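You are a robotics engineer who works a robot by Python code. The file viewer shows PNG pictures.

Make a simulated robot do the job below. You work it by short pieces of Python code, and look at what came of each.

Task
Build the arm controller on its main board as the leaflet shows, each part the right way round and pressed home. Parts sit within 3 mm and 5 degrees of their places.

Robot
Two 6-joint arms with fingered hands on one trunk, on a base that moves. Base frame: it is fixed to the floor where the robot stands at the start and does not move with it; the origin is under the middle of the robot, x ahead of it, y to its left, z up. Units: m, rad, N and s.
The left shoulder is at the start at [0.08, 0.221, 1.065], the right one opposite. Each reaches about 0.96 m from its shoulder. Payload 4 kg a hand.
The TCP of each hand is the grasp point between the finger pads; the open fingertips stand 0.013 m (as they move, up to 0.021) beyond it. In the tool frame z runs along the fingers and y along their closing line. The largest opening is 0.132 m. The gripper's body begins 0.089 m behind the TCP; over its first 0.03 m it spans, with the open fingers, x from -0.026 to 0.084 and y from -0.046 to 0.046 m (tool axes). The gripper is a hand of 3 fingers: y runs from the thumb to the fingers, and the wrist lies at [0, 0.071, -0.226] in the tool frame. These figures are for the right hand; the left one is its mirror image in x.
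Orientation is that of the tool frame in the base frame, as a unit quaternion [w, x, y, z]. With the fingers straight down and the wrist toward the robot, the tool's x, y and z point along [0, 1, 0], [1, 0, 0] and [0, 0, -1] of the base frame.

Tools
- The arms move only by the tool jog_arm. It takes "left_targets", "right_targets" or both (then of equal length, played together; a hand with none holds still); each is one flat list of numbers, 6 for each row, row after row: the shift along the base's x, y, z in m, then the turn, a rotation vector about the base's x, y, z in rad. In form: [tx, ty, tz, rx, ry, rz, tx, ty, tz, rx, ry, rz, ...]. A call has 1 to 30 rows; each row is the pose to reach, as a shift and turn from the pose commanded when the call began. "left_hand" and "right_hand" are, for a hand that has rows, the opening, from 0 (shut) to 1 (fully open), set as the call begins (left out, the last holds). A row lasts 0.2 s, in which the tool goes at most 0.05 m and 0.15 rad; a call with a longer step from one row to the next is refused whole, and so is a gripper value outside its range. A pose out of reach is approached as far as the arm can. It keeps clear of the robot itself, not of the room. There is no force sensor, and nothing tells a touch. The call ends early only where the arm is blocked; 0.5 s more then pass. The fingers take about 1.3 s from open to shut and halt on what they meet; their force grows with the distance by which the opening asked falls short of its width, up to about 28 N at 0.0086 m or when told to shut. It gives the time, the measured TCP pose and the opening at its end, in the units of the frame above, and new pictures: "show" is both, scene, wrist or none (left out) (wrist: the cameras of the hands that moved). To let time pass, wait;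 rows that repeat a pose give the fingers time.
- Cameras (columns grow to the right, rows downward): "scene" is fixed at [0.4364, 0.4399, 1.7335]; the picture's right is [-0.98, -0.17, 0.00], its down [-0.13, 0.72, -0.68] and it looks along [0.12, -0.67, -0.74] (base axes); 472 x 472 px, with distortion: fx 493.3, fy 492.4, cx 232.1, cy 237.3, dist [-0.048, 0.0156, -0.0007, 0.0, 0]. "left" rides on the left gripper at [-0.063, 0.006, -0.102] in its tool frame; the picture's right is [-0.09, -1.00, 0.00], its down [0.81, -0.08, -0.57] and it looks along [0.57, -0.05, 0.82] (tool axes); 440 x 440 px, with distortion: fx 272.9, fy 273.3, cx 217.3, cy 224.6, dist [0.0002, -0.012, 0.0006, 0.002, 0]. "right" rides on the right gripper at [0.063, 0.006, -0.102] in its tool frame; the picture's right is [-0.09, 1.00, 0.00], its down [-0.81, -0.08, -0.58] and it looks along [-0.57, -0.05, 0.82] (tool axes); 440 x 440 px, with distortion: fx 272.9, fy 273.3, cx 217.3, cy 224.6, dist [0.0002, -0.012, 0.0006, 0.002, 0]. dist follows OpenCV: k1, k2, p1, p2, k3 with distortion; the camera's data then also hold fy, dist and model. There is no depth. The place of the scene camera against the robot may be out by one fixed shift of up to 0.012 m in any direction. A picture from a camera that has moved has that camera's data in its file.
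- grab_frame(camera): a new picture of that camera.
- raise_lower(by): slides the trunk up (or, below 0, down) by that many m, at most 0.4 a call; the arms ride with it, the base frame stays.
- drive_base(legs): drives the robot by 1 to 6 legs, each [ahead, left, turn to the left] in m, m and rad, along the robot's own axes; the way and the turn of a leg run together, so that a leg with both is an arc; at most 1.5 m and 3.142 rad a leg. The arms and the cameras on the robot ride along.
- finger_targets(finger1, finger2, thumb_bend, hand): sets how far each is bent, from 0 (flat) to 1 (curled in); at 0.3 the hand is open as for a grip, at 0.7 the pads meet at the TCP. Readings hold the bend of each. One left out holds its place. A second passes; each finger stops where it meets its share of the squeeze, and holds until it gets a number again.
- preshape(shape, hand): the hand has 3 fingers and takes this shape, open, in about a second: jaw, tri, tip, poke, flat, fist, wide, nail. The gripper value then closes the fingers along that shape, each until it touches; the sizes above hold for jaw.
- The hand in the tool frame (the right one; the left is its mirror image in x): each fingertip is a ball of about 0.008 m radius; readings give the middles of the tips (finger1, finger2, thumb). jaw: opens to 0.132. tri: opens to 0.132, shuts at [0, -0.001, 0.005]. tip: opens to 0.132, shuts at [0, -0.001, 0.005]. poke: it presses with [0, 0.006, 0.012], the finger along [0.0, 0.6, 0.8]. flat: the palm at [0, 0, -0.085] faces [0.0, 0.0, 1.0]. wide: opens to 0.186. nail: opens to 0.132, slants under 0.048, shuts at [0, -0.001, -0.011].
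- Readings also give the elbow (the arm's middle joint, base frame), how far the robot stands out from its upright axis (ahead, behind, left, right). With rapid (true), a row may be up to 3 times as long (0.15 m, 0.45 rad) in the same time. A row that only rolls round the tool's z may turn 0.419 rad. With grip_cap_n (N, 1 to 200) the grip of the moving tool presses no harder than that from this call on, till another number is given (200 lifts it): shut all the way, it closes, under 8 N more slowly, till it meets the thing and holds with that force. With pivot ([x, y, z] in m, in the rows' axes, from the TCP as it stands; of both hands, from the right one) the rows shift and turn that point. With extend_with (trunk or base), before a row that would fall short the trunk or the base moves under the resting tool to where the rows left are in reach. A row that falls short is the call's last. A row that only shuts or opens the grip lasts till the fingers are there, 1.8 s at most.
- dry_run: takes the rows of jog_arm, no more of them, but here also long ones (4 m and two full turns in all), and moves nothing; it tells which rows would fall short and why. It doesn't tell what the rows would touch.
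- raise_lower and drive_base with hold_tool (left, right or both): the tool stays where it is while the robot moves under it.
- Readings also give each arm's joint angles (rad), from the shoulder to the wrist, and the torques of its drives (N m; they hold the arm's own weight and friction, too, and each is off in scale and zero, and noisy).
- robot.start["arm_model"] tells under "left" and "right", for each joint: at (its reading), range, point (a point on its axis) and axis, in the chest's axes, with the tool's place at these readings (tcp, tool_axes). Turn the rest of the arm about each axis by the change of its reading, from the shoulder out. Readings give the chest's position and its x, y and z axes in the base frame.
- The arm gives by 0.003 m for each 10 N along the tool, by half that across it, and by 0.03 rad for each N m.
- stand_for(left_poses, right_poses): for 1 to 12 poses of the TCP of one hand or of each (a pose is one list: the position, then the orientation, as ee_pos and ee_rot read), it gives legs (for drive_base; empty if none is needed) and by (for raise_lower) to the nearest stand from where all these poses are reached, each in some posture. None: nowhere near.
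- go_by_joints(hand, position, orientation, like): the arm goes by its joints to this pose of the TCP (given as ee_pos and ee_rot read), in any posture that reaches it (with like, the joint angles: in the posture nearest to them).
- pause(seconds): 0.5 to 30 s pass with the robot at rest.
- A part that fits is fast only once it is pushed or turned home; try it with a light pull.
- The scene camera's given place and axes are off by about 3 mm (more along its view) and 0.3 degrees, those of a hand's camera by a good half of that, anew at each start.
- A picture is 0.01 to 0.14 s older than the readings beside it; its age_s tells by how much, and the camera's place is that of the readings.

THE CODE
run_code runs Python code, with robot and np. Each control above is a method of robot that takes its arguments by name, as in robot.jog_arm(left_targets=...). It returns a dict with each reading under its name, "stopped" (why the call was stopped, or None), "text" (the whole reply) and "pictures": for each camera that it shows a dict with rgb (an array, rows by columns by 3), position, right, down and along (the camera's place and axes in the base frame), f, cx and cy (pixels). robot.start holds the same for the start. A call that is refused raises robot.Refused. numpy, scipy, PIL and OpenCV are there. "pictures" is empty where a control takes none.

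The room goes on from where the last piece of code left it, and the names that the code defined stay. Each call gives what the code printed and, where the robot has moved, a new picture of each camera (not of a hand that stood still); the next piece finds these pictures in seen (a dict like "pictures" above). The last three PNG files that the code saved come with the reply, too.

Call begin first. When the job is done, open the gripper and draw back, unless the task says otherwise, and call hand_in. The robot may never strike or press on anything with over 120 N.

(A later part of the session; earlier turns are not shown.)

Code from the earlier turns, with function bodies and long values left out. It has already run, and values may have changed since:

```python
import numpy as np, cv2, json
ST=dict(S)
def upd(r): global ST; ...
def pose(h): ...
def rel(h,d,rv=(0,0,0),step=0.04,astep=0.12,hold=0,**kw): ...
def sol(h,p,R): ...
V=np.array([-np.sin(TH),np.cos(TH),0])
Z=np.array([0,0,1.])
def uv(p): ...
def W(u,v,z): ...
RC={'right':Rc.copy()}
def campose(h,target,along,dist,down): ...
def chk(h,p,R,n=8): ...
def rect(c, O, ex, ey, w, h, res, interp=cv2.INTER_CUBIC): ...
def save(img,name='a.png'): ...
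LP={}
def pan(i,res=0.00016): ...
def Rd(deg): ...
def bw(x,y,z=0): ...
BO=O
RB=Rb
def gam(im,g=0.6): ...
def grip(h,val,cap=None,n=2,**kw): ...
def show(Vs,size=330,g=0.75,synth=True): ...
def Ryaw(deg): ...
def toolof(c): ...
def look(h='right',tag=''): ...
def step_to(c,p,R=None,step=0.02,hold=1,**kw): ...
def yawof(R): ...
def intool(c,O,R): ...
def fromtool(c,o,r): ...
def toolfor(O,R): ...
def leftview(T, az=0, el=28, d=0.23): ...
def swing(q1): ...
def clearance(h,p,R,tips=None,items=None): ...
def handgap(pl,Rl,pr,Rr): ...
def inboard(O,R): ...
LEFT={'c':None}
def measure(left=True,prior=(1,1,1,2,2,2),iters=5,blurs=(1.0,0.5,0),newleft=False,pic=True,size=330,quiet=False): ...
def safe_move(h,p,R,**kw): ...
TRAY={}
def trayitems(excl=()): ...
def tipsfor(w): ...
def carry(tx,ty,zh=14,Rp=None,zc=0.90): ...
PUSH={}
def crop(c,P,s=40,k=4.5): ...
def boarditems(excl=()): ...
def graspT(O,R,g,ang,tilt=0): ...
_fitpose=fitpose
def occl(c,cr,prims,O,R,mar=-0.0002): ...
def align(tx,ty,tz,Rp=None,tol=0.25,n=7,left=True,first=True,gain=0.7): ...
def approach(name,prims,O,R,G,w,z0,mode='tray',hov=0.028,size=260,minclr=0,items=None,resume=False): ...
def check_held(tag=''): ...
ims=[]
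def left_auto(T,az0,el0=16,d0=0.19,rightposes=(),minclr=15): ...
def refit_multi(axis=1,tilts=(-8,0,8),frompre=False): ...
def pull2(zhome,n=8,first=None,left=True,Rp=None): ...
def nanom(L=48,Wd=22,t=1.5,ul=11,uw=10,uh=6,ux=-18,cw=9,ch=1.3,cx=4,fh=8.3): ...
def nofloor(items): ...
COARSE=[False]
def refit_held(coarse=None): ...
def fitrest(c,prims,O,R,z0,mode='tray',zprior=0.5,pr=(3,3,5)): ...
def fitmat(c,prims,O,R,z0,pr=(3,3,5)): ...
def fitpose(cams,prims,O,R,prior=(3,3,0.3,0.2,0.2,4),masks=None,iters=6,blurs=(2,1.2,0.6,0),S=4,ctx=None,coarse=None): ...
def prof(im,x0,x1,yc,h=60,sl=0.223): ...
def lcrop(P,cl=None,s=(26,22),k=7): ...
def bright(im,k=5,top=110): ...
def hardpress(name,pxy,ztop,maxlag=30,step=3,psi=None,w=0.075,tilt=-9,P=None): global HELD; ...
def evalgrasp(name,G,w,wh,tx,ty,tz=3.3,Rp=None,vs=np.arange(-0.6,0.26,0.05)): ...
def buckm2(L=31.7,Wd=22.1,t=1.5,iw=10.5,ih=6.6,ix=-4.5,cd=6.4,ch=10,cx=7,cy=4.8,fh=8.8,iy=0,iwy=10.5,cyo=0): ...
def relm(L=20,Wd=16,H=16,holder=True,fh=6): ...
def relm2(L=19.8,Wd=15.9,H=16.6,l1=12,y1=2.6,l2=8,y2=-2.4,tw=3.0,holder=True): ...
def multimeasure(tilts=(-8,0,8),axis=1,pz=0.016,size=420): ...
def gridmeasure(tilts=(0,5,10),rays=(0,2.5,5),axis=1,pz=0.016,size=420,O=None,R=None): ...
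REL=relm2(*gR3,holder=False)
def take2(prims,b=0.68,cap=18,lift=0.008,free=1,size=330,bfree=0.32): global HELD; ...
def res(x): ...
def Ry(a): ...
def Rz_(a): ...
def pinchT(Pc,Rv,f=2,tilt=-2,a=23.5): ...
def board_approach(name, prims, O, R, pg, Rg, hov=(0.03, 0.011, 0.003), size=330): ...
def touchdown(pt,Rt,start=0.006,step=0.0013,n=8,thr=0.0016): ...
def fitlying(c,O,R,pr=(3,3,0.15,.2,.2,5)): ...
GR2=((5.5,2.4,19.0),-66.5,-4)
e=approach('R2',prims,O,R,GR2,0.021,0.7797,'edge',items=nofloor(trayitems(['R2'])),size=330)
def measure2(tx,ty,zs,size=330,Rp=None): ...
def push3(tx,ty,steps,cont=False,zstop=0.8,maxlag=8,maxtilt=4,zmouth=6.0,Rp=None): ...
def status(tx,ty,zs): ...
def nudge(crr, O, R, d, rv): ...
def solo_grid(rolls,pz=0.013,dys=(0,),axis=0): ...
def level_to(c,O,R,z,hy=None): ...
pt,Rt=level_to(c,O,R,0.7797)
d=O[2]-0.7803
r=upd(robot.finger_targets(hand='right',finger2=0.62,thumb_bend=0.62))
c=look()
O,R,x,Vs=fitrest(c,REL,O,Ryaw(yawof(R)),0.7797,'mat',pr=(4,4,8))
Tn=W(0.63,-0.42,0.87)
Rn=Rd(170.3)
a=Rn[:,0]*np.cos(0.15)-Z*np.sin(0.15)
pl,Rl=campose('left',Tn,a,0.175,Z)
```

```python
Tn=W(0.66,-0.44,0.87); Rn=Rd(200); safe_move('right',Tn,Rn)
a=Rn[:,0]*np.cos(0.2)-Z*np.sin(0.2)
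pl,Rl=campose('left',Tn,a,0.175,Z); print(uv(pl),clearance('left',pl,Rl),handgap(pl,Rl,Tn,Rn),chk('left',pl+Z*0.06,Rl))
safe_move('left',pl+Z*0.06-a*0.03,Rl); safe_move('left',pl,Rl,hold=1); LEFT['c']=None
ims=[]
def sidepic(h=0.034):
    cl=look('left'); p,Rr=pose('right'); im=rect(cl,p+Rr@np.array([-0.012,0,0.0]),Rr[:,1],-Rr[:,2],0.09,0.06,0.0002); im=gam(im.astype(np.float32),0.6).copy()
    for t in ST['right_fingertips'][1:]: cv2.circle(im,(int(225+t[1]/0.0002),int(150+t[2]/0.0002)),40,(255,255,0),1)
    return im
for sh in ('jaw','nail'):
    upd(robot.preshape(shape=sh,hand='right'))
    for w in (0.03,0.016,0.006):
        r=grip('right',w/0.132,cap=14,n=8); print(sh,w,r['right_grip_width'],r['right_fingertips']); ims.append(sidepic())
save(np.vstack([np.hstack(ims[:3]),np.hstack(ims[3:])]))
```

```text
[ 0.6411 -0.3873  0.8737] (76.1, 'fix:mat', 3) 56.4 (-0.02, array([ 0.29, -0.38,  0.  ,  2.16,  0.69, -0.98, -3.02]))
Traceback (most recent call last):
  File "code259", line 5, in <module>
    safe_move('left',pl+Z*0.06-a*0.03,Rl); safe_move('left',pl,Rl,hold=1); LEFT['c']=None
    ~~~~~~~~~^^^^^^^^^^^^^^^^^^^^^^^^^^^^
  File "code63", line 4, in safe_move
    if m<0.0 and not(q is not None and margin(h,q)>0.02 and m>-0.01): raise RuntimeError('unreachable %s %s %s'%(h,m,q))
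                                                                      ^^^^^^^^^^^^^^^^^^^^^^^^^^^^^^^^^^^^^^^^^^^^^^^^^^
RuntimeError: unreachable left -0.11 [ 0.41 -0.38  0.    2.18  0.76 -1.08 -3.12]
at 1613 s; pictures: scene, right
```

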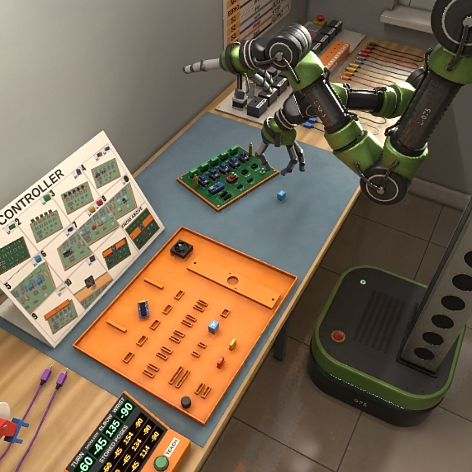

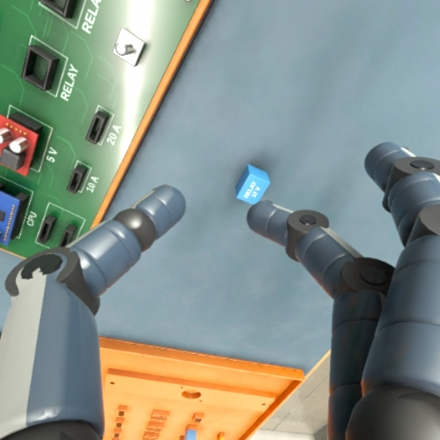

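```python
Tn=bw(0.04,-0.05,0.085); Rn=Rd(200); safe_move('right',Tn,Rn); print(clearance('right',Tn,Rn,tips=tipsfor(0.13)))
left_auto(Tn,39,12,0.185)
ims=[]
def sidepic(h=0.034):
    cl=look('left'); p,Rr=pose('right'); im=rect(cl,p+Rr@np.array([-0.012,0,0.0]),Rr[:,1],-Rr[:,2],0.09,0.06,0.0002); im=gam(im.astype(np.float32),0.6).copy()
    for t in ST['right_fingertips'][1:]: cv2.circle(im,(int(225+t[1]/0.0002),int(150+t[2]/0.0002)),40,(255,255,0),1)
    return im
for sh in ('jaw','nail'):
    upd(robot.preshape(shape=sh,hand='right'))
    for w in (0.03,0.016,0.006):
        r=grip('right',w/0.132,cap=14,n=8); print(sh,w,r['right_grip_width'],r['right_fingertips']); ims.append(sidepic())
save(np.vstack([np.hstack(ims[:3]),np.hstack(ims[3:])]))
```

```text
Traceback (most recent call last):
  File "code260", line 2, in <module>
    Tn=bw(0.04,-0.05,0.085); Rn=Rd(200); safe_move('right',Tn,Rn); print(clearance('right',Tn,Rn,tips=tipsfor(0.13)))
                                         ~~~~~~~~~^^^^^^^^^^^^^^^
  File "code63", line 6, in safe_move
    if r['stopped'] or np.linalg.norm(pose(h)[0]-p)>0.006: raise RuntimeError('fell short '+str(r['stopped'])+str(pose(h)[0]-p))
                                                           ^^^^^^^^^^^^^^^^^^^^^^^^^^^^^^^^^^^^^^^^^^^^^^^^^^^^^^^^^^^^^^^^^^^^^
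RuntimeError: fell short None[-0.0324  0.0177 -0.0042]
at 1615 s; pictures: scene, right
```

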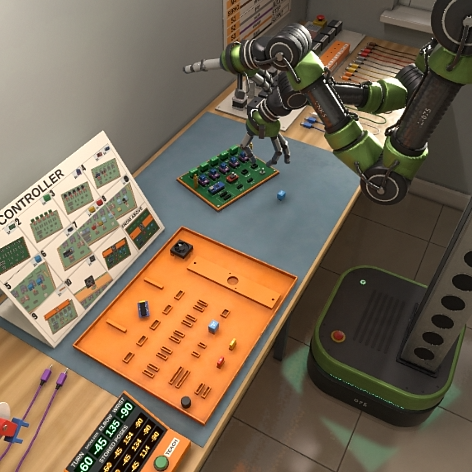

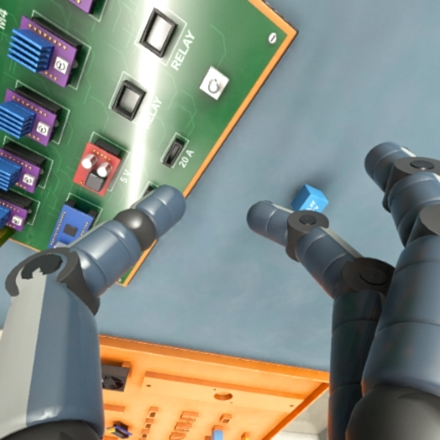

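```python
print(ST['text'][:700]); print(uv(pose('left')[0]),uv(pose('right')[0]),handgap(*pose('left'),*pose('right')))
```

```text
clock: 1614.5
left_ee_pos: [0.6169, -0.619, 1.1265]
left_ee_rot: [0.111, 0.708, -0.61, 0.339]
left_grip_width: 0.1833
left_shape: wide
left_bend: [0.03, 0.03, 0.24]
left_fingertips: [[-0.0122, 0.1006, -0.0119], [0.0124, 0.101, -0.0124], [0.0001, -0.1013, -0.0127]]
left_joint angles: [0.0, 0.051, 0.0, 2.36, -0.002, -1.257, -2.4]
left_joint torques: [0.39, 8.96, 0.83, 6.44, -0.03, 0.95, 0.05]
left_elbow: [0.2289, -0.4249, 1.0483]
right_ee_pos: [0.5299, -0.6476, 0.8747]
right_ee_rot: [0.003, 0.717, -0.697, 0.0]
right_grip_width: 0.0791
right_shape: fingers
right_bend: [0.32, 0.62, 0.62]
right_fingertips: [[0.0118, 0.0713, 0.0051], [-0.0117, 0.0202, 0.006], [-0.0001, -0.0235, 0.0039]]
right_join
[ 0.7815 -0.3912  1.1265] [ 0.7081 -0.4459  0.8747] -5.0
at 1615 s; pictures: none, as the robot has not moved
```

```python
safe_move('right',W(0.665,-0.50,0.865),Rn)
Tn=bw(0.05,-0.04,0.08)
left_auto(Tn,39,12,0.185,rightposes=[(Tn,Rn)])
safe_move('right',Tn,Rn); print(clearance('right',Tn,Rn,tips=tipsfor(0.13)))
ims=[]
def sidepic(h=0.034):
    cl=look('left'); p,Rr=pose('right'); im=rect(cl,p+Rr@np.array([-0.012,0,0.0]),Rr[:,1],-Rr[:,2],0.09,0.06,0.0002); im=gam(im.astype(np.float32),0.6).copy()
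    for t in ST['right_fingertips'][1:]: cv2.circle(im,(int(225+t[1]/0.0002),int(150+t[2]/0.0002)),40,(255,255,0),1)
    return im
for sh in ('jaw','nail'):
    upd(robot.preshape(shape=sh,hand='right'))
    for w in (0.03,0.016,0.006):
        r=grip('right',w/0.132,cap=14,n=8); print(sh,w,r['right_grip_width'],r['right_fingertips']); ims.append(sidepic())
save(np.vstack([np.hstack(ims[:3]),np.hstack(ims[3:])]))
```

```text
left view 39 16 0.185
left clr (62.8, 'fix:pp-1', 13) [np.float64(54.7), np.float64(55.1)]
(39.6, 'D3:fin0', 13)
jaw 0.03 0.0291 [[0.0118, 0.0215, 0.0056], [-0.0122, 0.0221, 0.0043], [-0.0005, -0.0238, 0.0036]]
jaw 0.016 0.0156 [[0.0119, 0.0158, 0.0055], [-0.0112, 0.0164, 0.0051], [-0.0004, -0.0168, 0.0037]]
jaw 0.006 0.0064 [[0.0119, 0.0108, 0.0047], [-0.012, 0.0118, 0.0054], [-0.0004, -0.0124, 0.0036]]
nail 0.03 0.0299 [[0.0115, 0.0229, -0.0111], [-0.012, 0.0221, -0.0106], [0.0006, -0.0238, -0.0118]]
nail 0.016 0.0158 [[0.0116, 0.0163, -0.01], [-0.012, 0.0157, -0.0092], [-0.0003, -0.0166, -0.0129]]
nail 0.006 0.0058 [[0.0117, 0.0108, -0.0103], [-0.0121, 0.0104, -0.0112], [0.0005, -0.0118, -0.0123]]
at 1638 s; pictures: scene, right, left, a.png
```

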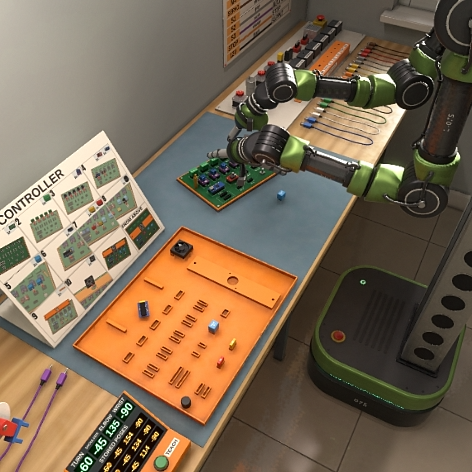

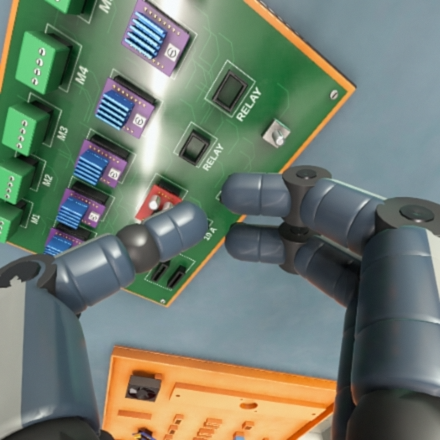

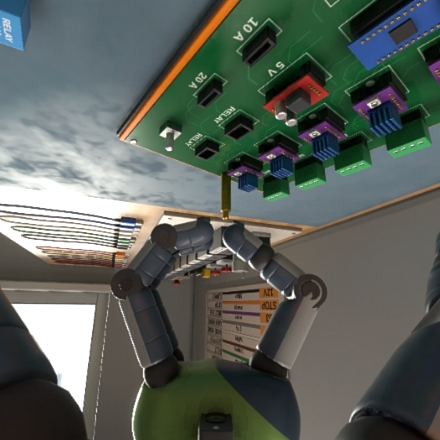

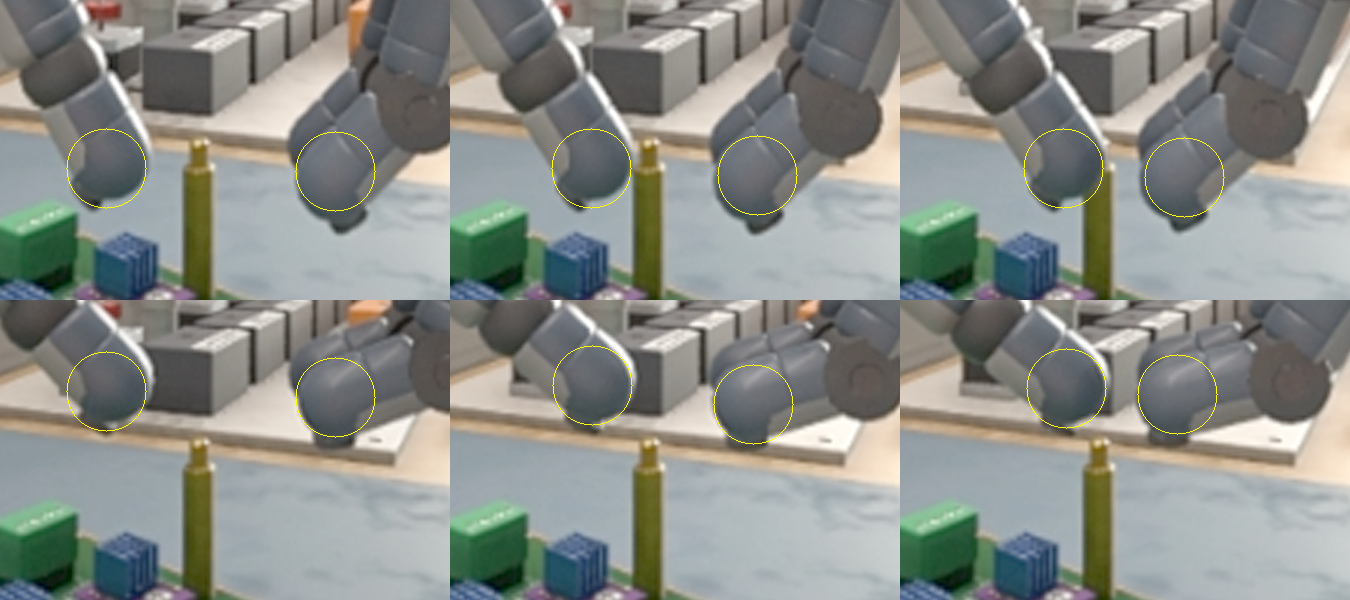

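```python
upd(robot.preshape(shape='jaw',hand='right')); grip('right',0.03/0.132,cap=10,n=4)
prims,O,R=TRAY['R2']; pg,Rg=graspT(O,R,*GR2)
pl,Rl=pose('left'); a=Rl@RC['left'][:,2]; pl2=pl-a*0.03+V*0.10; print(uv(pl2),chk('left',pl2,Rl),clearance('left',pl2,Rl),clearance('left',pl2,Rl,items=trayitems([])),[handgap(pl2,Rl,pg+Z*z,Rg) for z in (0,0.05,0.1)])
safe_move('left',pl2,Rl)
GR2=((5.5,2.4,18.0),-66.5,-3)
e=approach('R2',prims,O,R,GR2,0.021,0.7797,'edge',items=nofloor(trayitems(['R2'])),size=330)
assert np.abs(e).max()<1.3
COARSE[0]=True; take2(REL,b=0.668,cap=10); COARSE[0]=False
```

```text
[ 0.7212 -0.2753  0.8927] (-0.23, array([ 0.49, -0.07,  0.  ,  1.81,  0.75, -1.1 , -3.24])) (97.3, 'fix:mat', 3) (115.5, 'tray:wall', 10) [np.float64(68.5), np.float64(89.9), np.float64(99.9)]
Traceback (most recent call last):
  File "code263", line 5, in <module>
    safe_move('left',pl2,Rl)
    ~~~~~~~~~^^^^^^^^^^^^^^^
  File "code63", line 4, in safe_move
    if m<0.0 and not(q is not None and margin(h,q)>0.02 and m>-0.01): raise RuntimeError('unreachable %s %s %s'%(h,m,q))
                                                                      ^^^^^^^^^^^^^^^^^^^^^^^^^^^^^^^^^^^^^^^^^^^^^^^^^^
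RuntimeError: unreachable left -0.23 [ 0.49 -0.07  0.    1.81  0.75 -1.1  -3.24]
at 1641 s; pictures: scene, right
```

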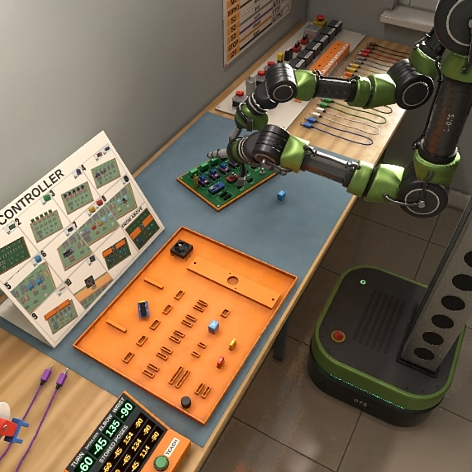

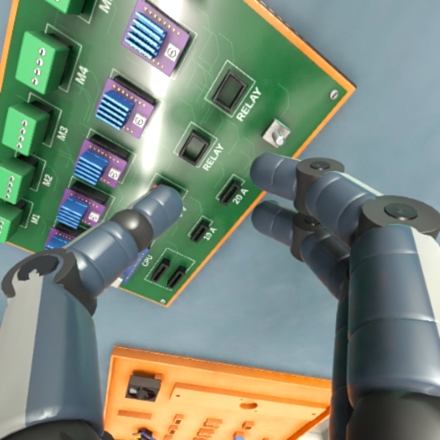

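```python
def left_standby(rightposes=()):
    for T,az in ((bw(-0.10,-0.03,0.06),66),(bw(-0.10,0.0,0.06),75),(bw(-0.07,-0.03,0.06),70)):
        pl2,Rl2=leftview(T,az,20,0.24); m=chk('left',pl2,Rl2)[0]; g=[handgap(pl2,Rl2,*x) for x in list(rightposes)+[pose('right')]]
        cl=min(clearance('left',pl2,Rl2)[0],clearance('left',pl2,Rl2,items=trayitems([]))[0]); print('standby',uv(pl2),m,cl,g)
        if m>0.05 and cl>25 and min(g)>40:
            p,R=pose('left')
            if p[2]<pl2[2]-0.01: safe_move('left',np.r_[p[:2],pl2[2]],R)
            safe_move('left',pl2,Rl2); LEFT['c']=None; return
    raise RuntimeError('no standby')
left_standby([(pg+Z*z,Rg) for z in (0,0.05,0.1)])
GR2=((5.5,2.4,18.0),-66.5,-3)
e=approach('R2',prims,O,R,GR2,0.021,0.7797,'edge',items=nofloor(trayitems(['R2'])),size=330)
assert np.abs(e).max()<1.3
COARSE[0]=True; take2(REL,b=0.668,cap=10); COARSE[0]=False
```

```text
standby [ 0.7236 -0.2474  0.8887] 0.13 94.0 [np.float64(54.6), np.float64(73.1), np.float64(82.7), np.float64(139.4)]
hover shift [ 0.1  1.4 -0. ] 0.0 fine [ 0.5  1.3 -0.   0.   0.   0. ]
clr (226.1, 'tray:wall', 12)
grasp err (tool) [0.4  0.25 2.99] at [ 0.6274 -0.4205  0.7799] -9.9 fine [-0.   0.2  0.2  0.   0.  -0.8]
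grasp err (tool) [-0.73 -0.38 -0.25] at [ 0.6273 -0.4204  0.7801] -9.9 fine [-0.2  0.1  0.4  0.   0.  -0. ]
[[0.0119, 0.0707, 0.0049], [-0.0118, 0.015, 0.0051], [-0.0003, -0.0165, 0.0032]] [0.32, 0.66, 0.66]
[[0.0119, 0.0707, 0.0049], [-0.0118, 0.015, 0.0051], [-0.0003, -0.0165, 0.0032]] before o [-6.75 -1.91 22.21] after o [-5.51 -0.13 27.65] rot [ 0.18  0.77 -1.82]
after wait [ 0.1  0.3 -1.5 -1.5 -0.1 -0.2] [[0.0119, 0.0707, 0.0049], [-0.0118, 0.015, 0.0051], [-0.0003, -0.0165, 0.0032]]
at 1655 s; pictures: scene, right, left, a.png
```

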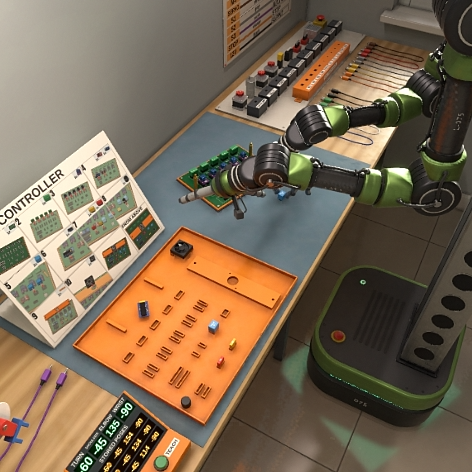

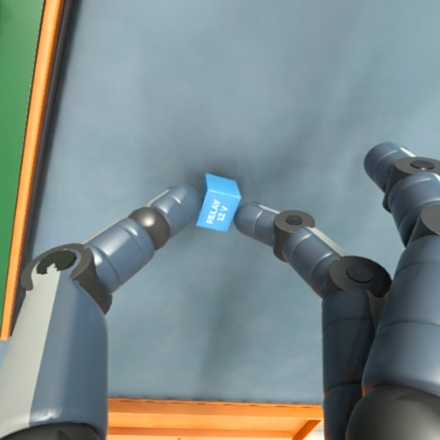

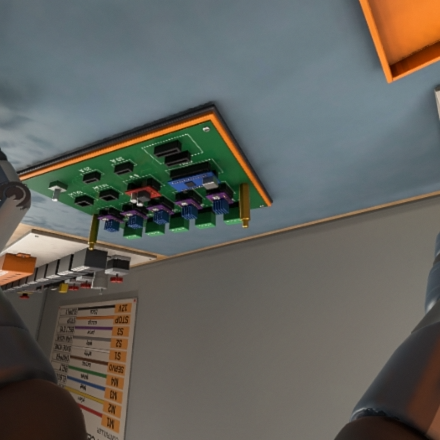

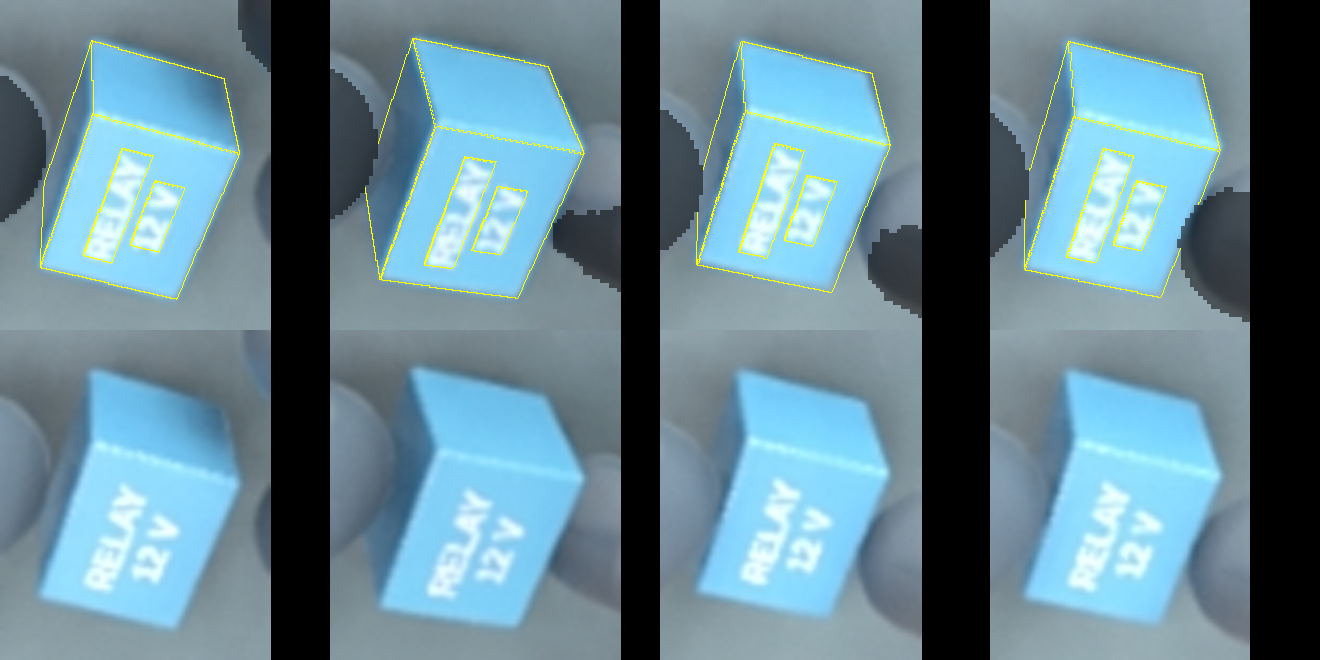

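```python
HELD={}
r=upd(robot.finger_targets(hand='right',finger2=0.62,thumb_bend=0.62)); rel('right',[0,0,0.02],step=0.006)
c=look(); O,R,x,Vs=fitrest(c,REL,O,R,0.7797,'mat',pr=(4,4,8)); print(uv(O),yawof(R))
e=approach('R2',REL,O,R,GR2,0.021,0.7797,'edge',items=nofloor(trayitems(['R2'])),size=330)
assert np.abs(e).max()<1.3
COARSE[0]=True; take2(REL,b=0.674,cap=18); COARSE[0]=False
```

```text
[ 0.6269 -0.4195  0.7799] -8.983118135664968
hover shift [-0.5 -0.5 -0.1] -0.0 fine [-0.7 -0.3 -0.1  0.   0.  -0. ]
clr (226.1, 'tray:wall', 12)
grasp err (tool) [ 0.21 -0.5   3.06] at [ 0.6261 -0.4201  0.7797] -8.9 fine [-0.3 -0.2 -0.   0.   0.  -0.2]
grasp err (tool) [-0.32 -0.16 -0.48] at [ 0.6254 -0.4206  0.78  ] -8.9 fine [-0.9 -0.2  0.3  0.   0.  -0. ]
[[0.0118, 0.0714, 0.0063], [-0.0122, 0.0133, 0.0041], [-0.0002, -0.014, 0.0043]] [0.32, 0.67, 0.67]
[[0.0118, 0.0714, 0.0063], [-0.0122, 0.0133, 0.0041], [-0.0002, -0.014, 0.0043]] before o [-6.37 -1.54 21.98] after o [-5.33 -0.88 20.22] rot [3.49 3.81 2.64]
after wait [ 0.1 -0.1  0.2  0.3 -0.2 -0.1] [[0.0118, 0.0714, 0.0063], [-0.0122, 0.0133, 0.0041], [-0.0002, -0.014, 0.0043]]
at 1671 s; pictures: scene, a.png
```

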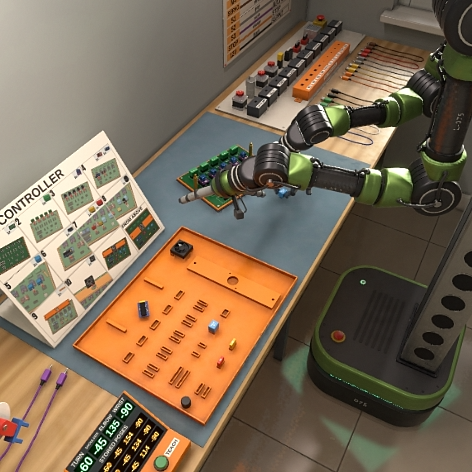

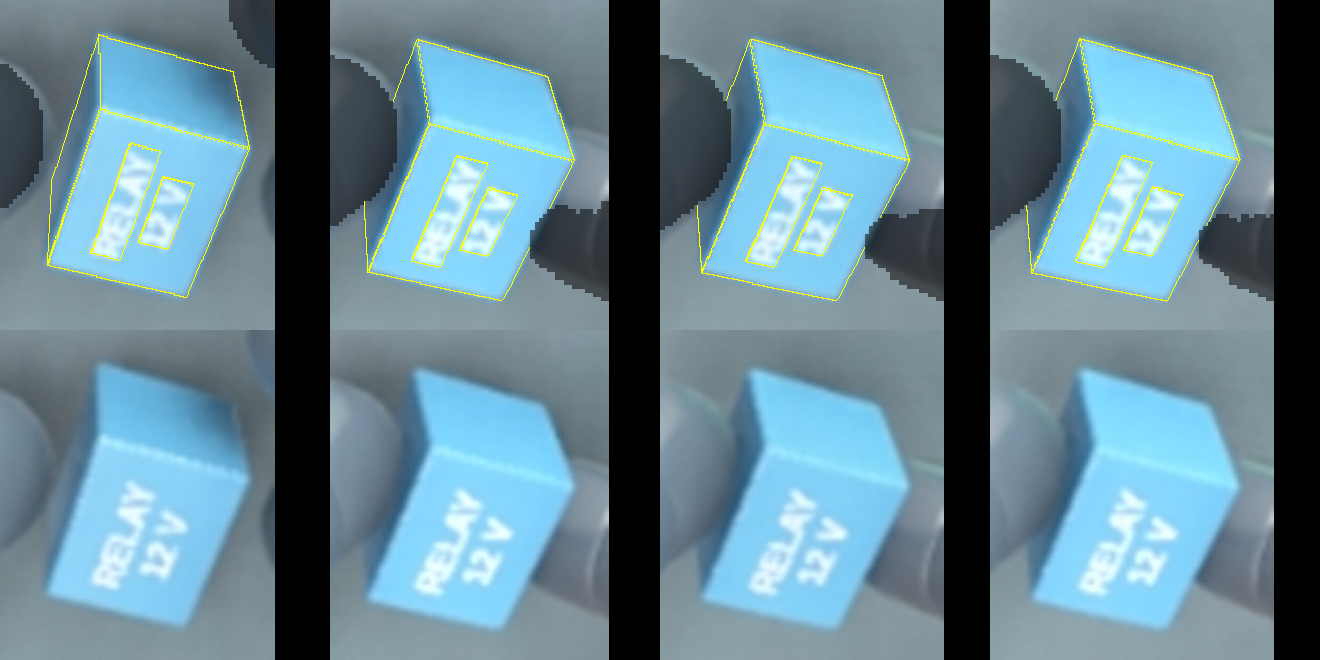

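```python
rel('right',[0,0,0.04],step=0.01)
pz,Rz=toolfor(bw(0.08,-0.028,0.005),RB); print(yawof(Rz)%360,clearance('right',pz,Rz))
carry(80,-28,zh=14)
left_auto(bw(0.08,-0.028,0.012),55,20,0.21,rightposes=[(pz,Rz)])
for k in range(2): crr,O,R=measure(True,prior=(2,2,2.5,3,3,3),iters=8,blurs=(1.5,1.2,1.0,0.7,0.5,0),newleft=(k==0),size=420)
ok=align(80.05,-28,7.2,first=False,n=9,tol=0.16); print(ok,np.round(HELD['o']*1000,1))
```

```text
187.51754632894261 (5.4, 'D5:fin1', 11)
right clr at home (2.0, 'D5:fin1', 11) margin 0.34
left view 55 20 0.21
left clr (28.9, 'nano:pcb', 13) [np.float64(56.7), np.float64(56.7)]
part [ 78.62 -27.58  13.18] [-0.19  0.63 -0.08] tcp [ 84.14 -23.52  32.8 ] slip [ 0.1  0.1 -0.   0.4 -0.2  0. ] ncc [0.89 0.86] w 0.0706
part [ 78.46 -27.5   13.18] [-0.01  1.29 -0.23] tcp [ 84.14 -23.53  32.79] slip [ 0.2  0.1  0.   0.4 -0.5 -0.2] ncc [0.89 0.86] w 0.0706
part [ 78.47 -27.54  13.2 ] [-0.12  1.21 -0.17] tcp [ 84.14 -23.52  32.8 ] slip [-0.   0.   0.   0.   0.1  0.1] ncc [0.89 0.86] w 0.0706
part [ 80.13 -27.9    7.63] [-0.43  0.56 -0.5 ] tcp [ 85.49 -23.88  26.99] slip [-0.   0.1  0.3  0.6  0.2 -0.3] ncc [0.89 0.82] w 0.0706
True [-5.6 -1.  19.7]
at 1682 s; pictures: scene, right, left, a.png
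```

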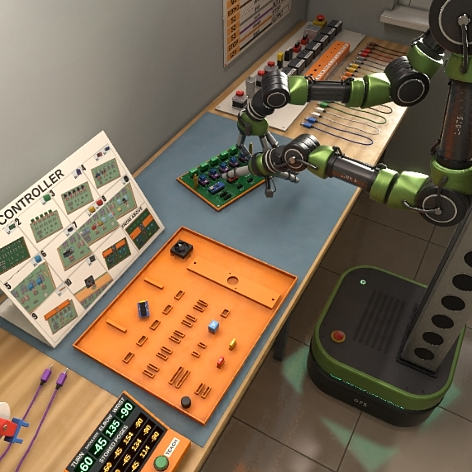

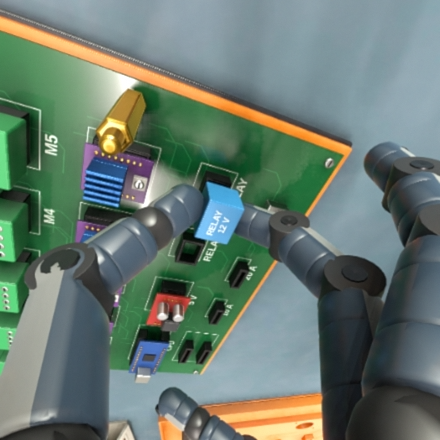

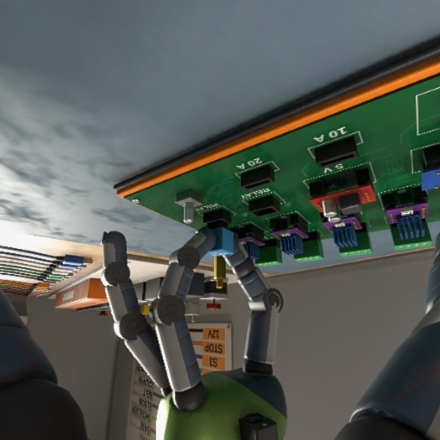

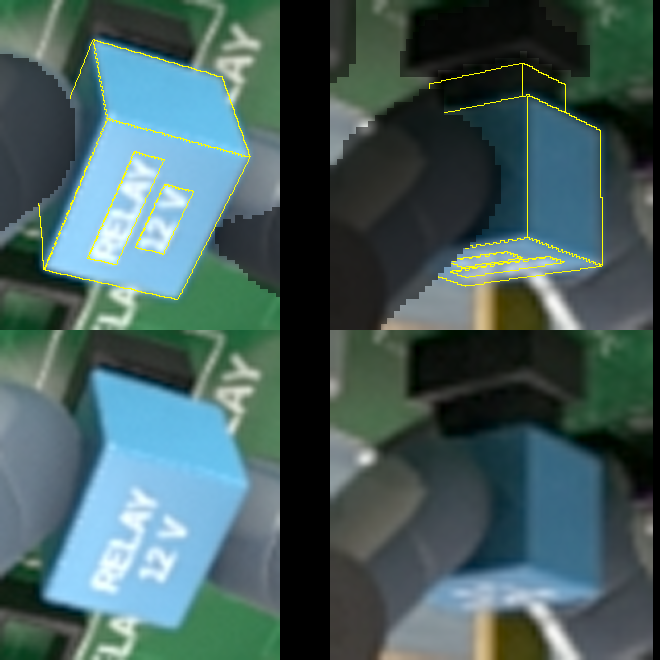

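```python
def seatlight(tx,ty,steps,cont=False,maxlag=2.4,maxtilt=2.5,zfree=6.6,zstop=4.5):
    crr=HELD['cams'][0]; O,R=fromtool(crr,HELD['o'],HELD['r']); b,a=inboard(O,R); tc=RB.T@(toolof(crr)[0]-BO)*1000
    if not cont: PUSH.update(cmd=tc[2])
    for d in steps:
        e=np.array([tx,ty])-b[:2]; dxy=np.clip(e*0.6,-0.3,0.3)*(np.abs(e)>0.12)
        r=rel('right',RB@np.r_[dxy,-d]*1e-3,step=0.003,hold=2); PUSH['cmd']-=d
        crr,O,R=measure(True,prior=(1,1,1.5,3,3,2),iters=7,blurs=(1.2,0.8,0.5,0),quiet=True); b,a=inboard(O,R); tc=RB.T@(toolof(crr)[0]-BO)*1000; PUSH['lag']=tc[2]-PUSH['cmd']
        print('  part',np.round(b,2),np.round(a,1),'tcp',np.round(tc,1),'grip z %.1f lag %.1f'%(tc[2]-b[2],PUSH['lag']),np.round(np.array(r['right_fingertips'])[1:,1:]*1000,1).tolist(),r['right_joint torques'][3])
        if b[2]<zstop or PUSH['lag']>maxlag or np.abs(a).max()>maxtilt or r['stopped'] or (b[2]<zfree and np.abs(b[:2]-[tx,ty]).max()>0.35): break
    return b,a
b,a=seatlight(80.05,-28,(1.0,0.8,0.8,0.7,0.7,0.7))
```

```text
part [ 80.1  -28.03   7.32] [-0.7  0.4 -0.4] tcp [ 85.5 -23.9  26.7] grip z 19.4 lag 0.7 [[13.3, 4.1], [-14.0, 4.3]] 5.36
  part [ 80.01 -28.11   6.57] [-1.   0.4 -0.3] tcp [ 85.4 -23.9  25.7] grip z 19.1 lag 0.5 [[13.3, 4.1], [-14.0, 4.3]] 5.1
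  part [ 80.05 -28.09   6.15] [-1.1  0.4 -0.4] tcp [ 85.4 -23.9  25. ] grip z 18.9 lag 0.6 [[13.3, 4.1], [-14.0, 4.3]] 5.11
  part [ 80.08 -28.03   6.17] [-1.   0.2 -0.4] tcp [ 85.4 -23.9  25. ] grip z 18.9 lag 1.3 [[13.3, 4.1], [-14.0, 4.3]] 4.99
  part [ 80.03 -28.16   5.87] [-1.7  1.3 -0.2] tcp [ 85.6 -23.7  23.2] grip z 17.3 lag 0.2 [[15.1, 6.8], [-15.6, 5.0]] 5.78
  part [ 80.02 -27.92   6.37] [-7.9  1.  -1.2] tcp [ 85.8 -23.1  22.2] grip z 15.9 lag -0.1 [[11.9, 4.1], [-15.2, 6.1]] 5.34
at 1687 s; pictures: scene, right, a.png
```

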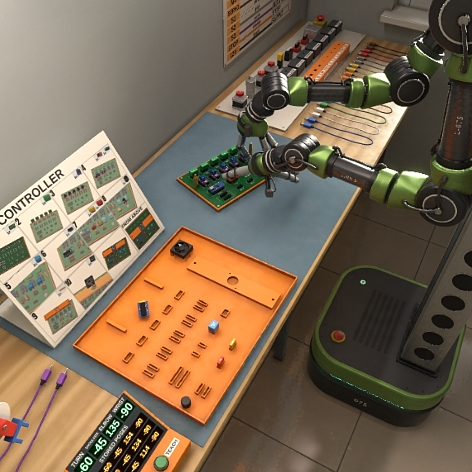

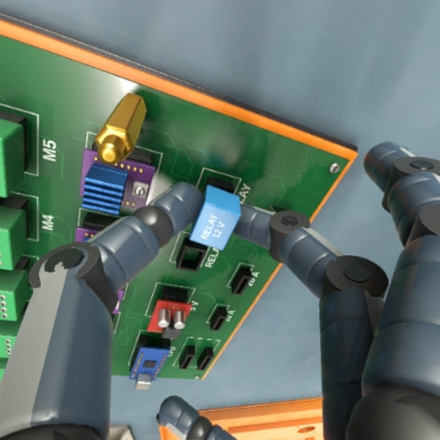

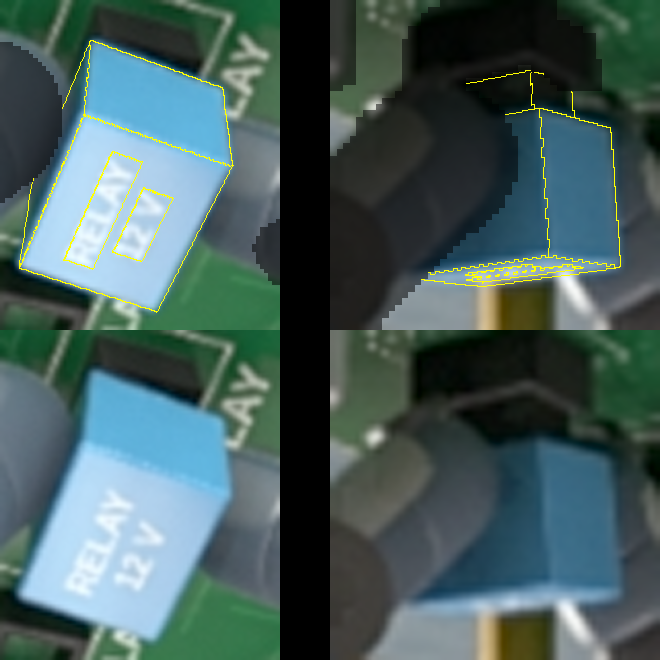

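```python
r=upd(robot.finger_targets(hand='right',finger2=0.664,thumb_bend=0.664)); print(r['right_fingertips'],r['right_bend'])
crr,O,R=measure2(80,-28,[6.2]); print([np.round(z,2) for z in inboard(O,R)])
```

```text
[[0.0118, 0.0714, 0.0063], [-0.0119, 0.0149, 0.0051], [0.0, -0.0159, 0.0026]] [0.32, 0.66, 0.65]
[array([ 82.52, -30.77,   4.96]), array([-7.83, -6.03,  3.01])]
at 1688 s; pictures: scene, a.png
```

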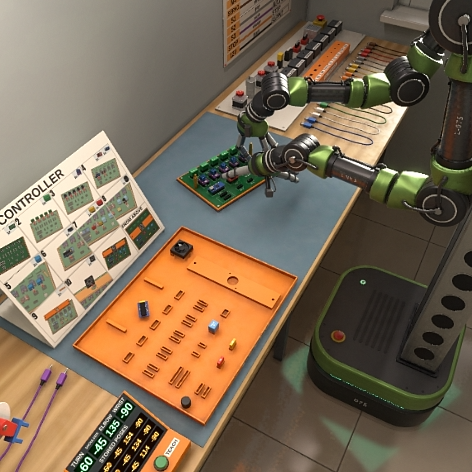

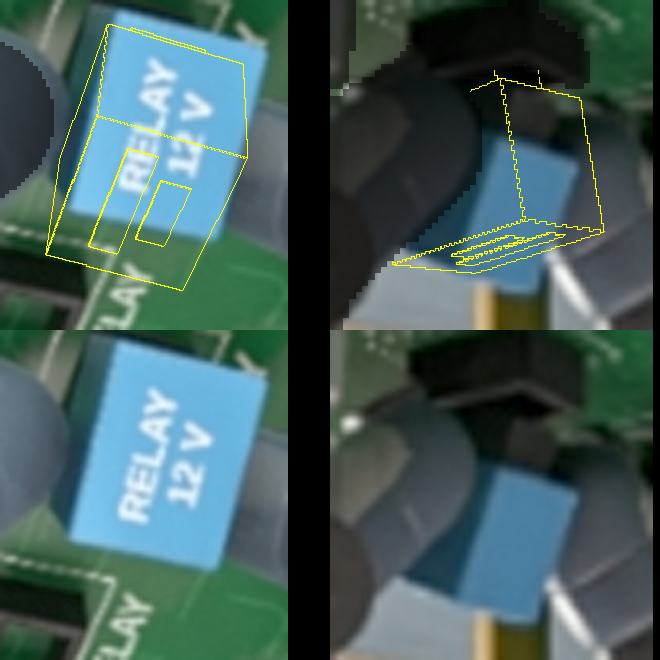

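```python
cams=HELD['cams']; best=None
for t in (25,33,41):
    for dx in (0,2):
        R1=RB@Ry(t); O1=bw(0.087+dx*1e-3,-0.028,0.0075)-R1@np.array([0.0068,0,0.0015])
        for k in range(2):
            ms=[occl(c,cams[0],REL,O1,R1) for c in cams]
            O1,R1,x,sd,Vs=_fitpose(cams,REL,O1,R1,(2,2,2,5,5,4),ms,8,(2,1.5,1.0,0.6,0),4)
        e=sum(np.minimum(np.abs(v.img-v.m0).mean(2),30)[v.use].mean() for v in Vs); print(t,dx,round(e,2),[np.round(z,1) for z in inboard(O1,R1)])
        if best is None or e<best[0]: best=(e,O1,R1,Vs)
_,O1,R1,Vs=best; save(show(Vs,420))
for p in ((6.8,4.45,1.7),(6.8,-4.45,1.7),(-6.8,4.45,1.7),(-6.8,-4.45,1.7)): print(p,np.round(RB.T@(O1+R1@np.array(p)*1e-3-BO)*1000,1))
print([ (p['name'],np.round(p['poly']*1000,2).tolist(),p['z1']) for p in boarditems()[0][1] if p['name']=='sR2'])
```

```text
25 0 12.71 [array([ 80.1, -27.8,   7. ]), array([-2.6, 24. ,  2.1])]
25 2 12.65 [array([ 79.9, -27.9,   6.9]), array([-2.5, 24.3,  2.1])]
33 0 12.26 [array([ 78.4, -29. ,   6.9]), array([-5. , 28. ,  1.5])]
33 2 23.93 [array([ 78.2, -31.3,   6. ]), array([-0.6, 34.1, -0.4])]
41 0 26.21 [array([ 75.9, -31. ,  11.7]), array([-6.2, 50.3, -2.6])]
41 2 34.97 [array([ 83.2, -31.2,   7.7]), array([-7.2, 36.4,  1.3])]
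(6.8, 4.45, 1.7) [ 85.  -24.4   4.9]
(6.8, -4.45, 1.7) [ 85.4 -33.3   5.5]
(-6.8, 4.45, 1.7) [ 73.  -24.5  11.2]
(-6.8, -4.45, 1.7) [ 73.4 -33.3  11.9]
[('sR2', [[71.1, -23.15], [88.9, -23.15], [88.9, -21.45], [71.1, -21.45]], 0.0075), ('sR2', [[71.1, -34.55], [88.9, -34.55], [88.9, -32.85], [71.1, -32.85]], 0.0075), ('sR2', [[87.2, -32.86], [88.9, -32.86], [88.9, -23.14], [87.2, -23.14]], 0.0075), ('sR2', [[71.1, -32.86], [72.8, -32.86], [72.8, -23.14], [71.1, -23.14]], 0.0075)]
at 1688 s; pictures: a.png
```

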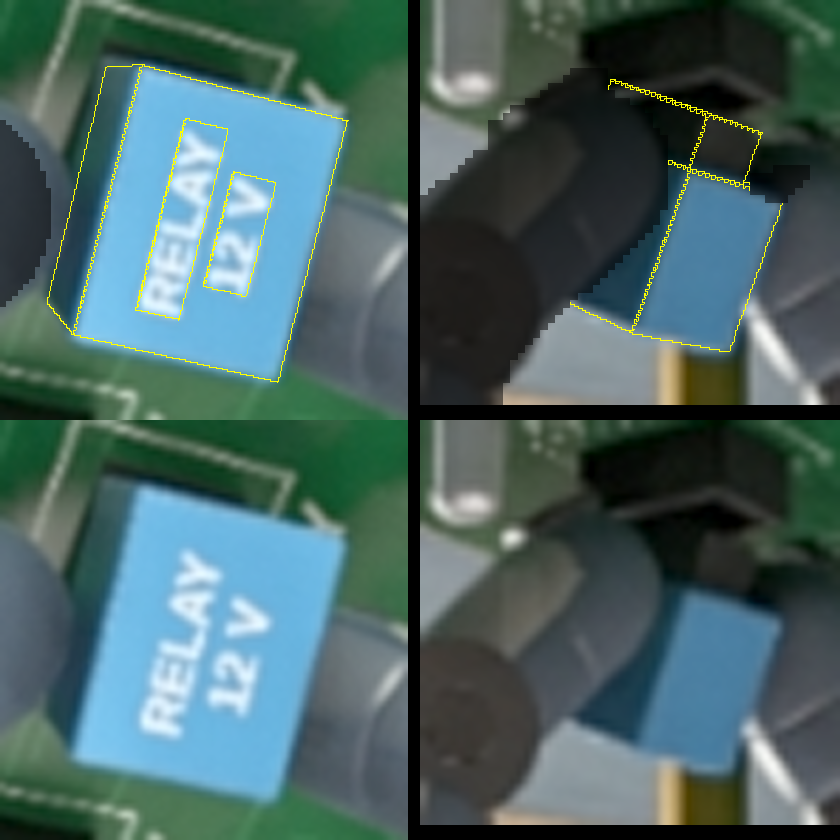

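```python
import inspect
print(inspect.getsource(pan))
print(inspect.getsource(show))
cl=look('left'); cr=look('right')
print(type(cl), cl.keys() if hasattr(cl,'keys') else '')
P=bw(0.08,-0.028,0.012)
a=gam(crop(cl,P,50,6)); b=gam(crop(cr,P,50,6))
save(np.hstack([a,b]),'a.png')
save(pan(5,0.0001) if False else np.array(LP[5]['rgb']) if isinstance(LP[5],dict) else np.array(LP[5]),'b.png')
```

```text
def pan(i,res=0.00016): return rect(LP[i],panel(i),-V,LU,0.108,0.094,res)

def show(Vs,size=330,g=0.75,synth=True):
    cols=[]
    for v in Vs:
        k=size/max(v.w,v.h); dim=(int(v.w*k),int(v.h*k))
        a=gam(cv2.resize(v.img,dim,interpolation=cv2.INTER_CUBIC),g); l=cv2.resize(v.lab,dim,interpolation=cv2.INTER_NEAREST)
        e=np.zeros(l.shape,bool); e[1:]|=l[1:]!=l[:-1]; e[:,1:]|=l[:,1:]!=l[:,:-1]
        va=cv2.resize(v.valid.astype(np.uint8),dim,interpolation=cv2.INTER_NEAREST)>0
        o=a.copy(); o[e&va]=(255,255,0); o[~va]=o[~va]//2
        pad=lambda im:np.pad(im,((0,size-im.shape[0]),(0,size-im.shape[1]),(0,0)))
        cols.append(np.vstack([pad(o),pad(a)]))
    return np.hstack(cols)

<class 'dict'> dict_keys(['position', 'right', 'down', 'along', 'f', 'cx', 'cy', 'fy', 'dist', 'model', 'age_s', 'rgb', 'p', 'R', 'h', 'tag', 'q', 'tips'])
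at 1688 s; pictures: a.png, b.png
```

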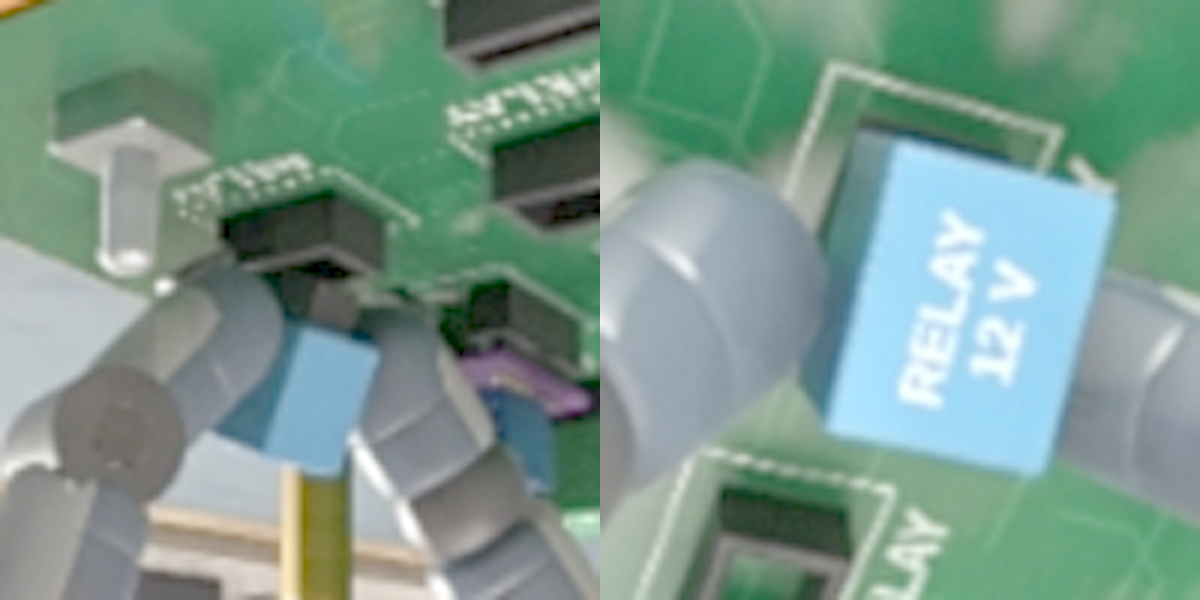

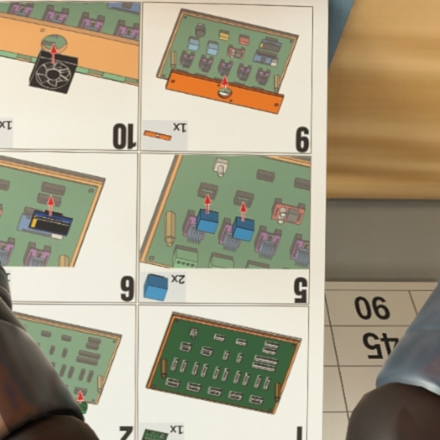

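```python
cams=HELD['cams']
HELD['o'],HELD['r']=intool(cams[0],O1,R1)
print(inboard(O1,R1))
cls=[look('left') for i in range(4)]
cl=dict(cams[1]); cl['rgb']=np.mean([c['rgb'].astype(float) for c in cls],0).astype(np.uint8)
P=bw(0.08,-0.028,0.010)
a=gam(crop(cl,P,26,16),0.5)[::-1,::-1]
crs=[look('right') for i in range(4)]
cr=dict(cams[0]); cr['rgb']=np.mean([c['rgb'].astype(float) for c in crs],0).astype(np.uint8)
b=gam(crop(cr,bw(0.04,-0.028,0.0075),32,13),0.5)
print(a.shape,b.shape)
save(np.hstack([a,b]),'a.png')
save(cv2.resize(pan(5),None,fx=1.4,fy=1.4,interpolation=cv2.INTER_CUBIC),'b.png')
```

```text
(array([ 78.3657, -29.018 ,   6.8999]), array([-4.9898, 28.0085,  1.4636]))
(832, 832, 3) (832, 832, 3)
at 1688 s; pictures: a.png, b.png
```

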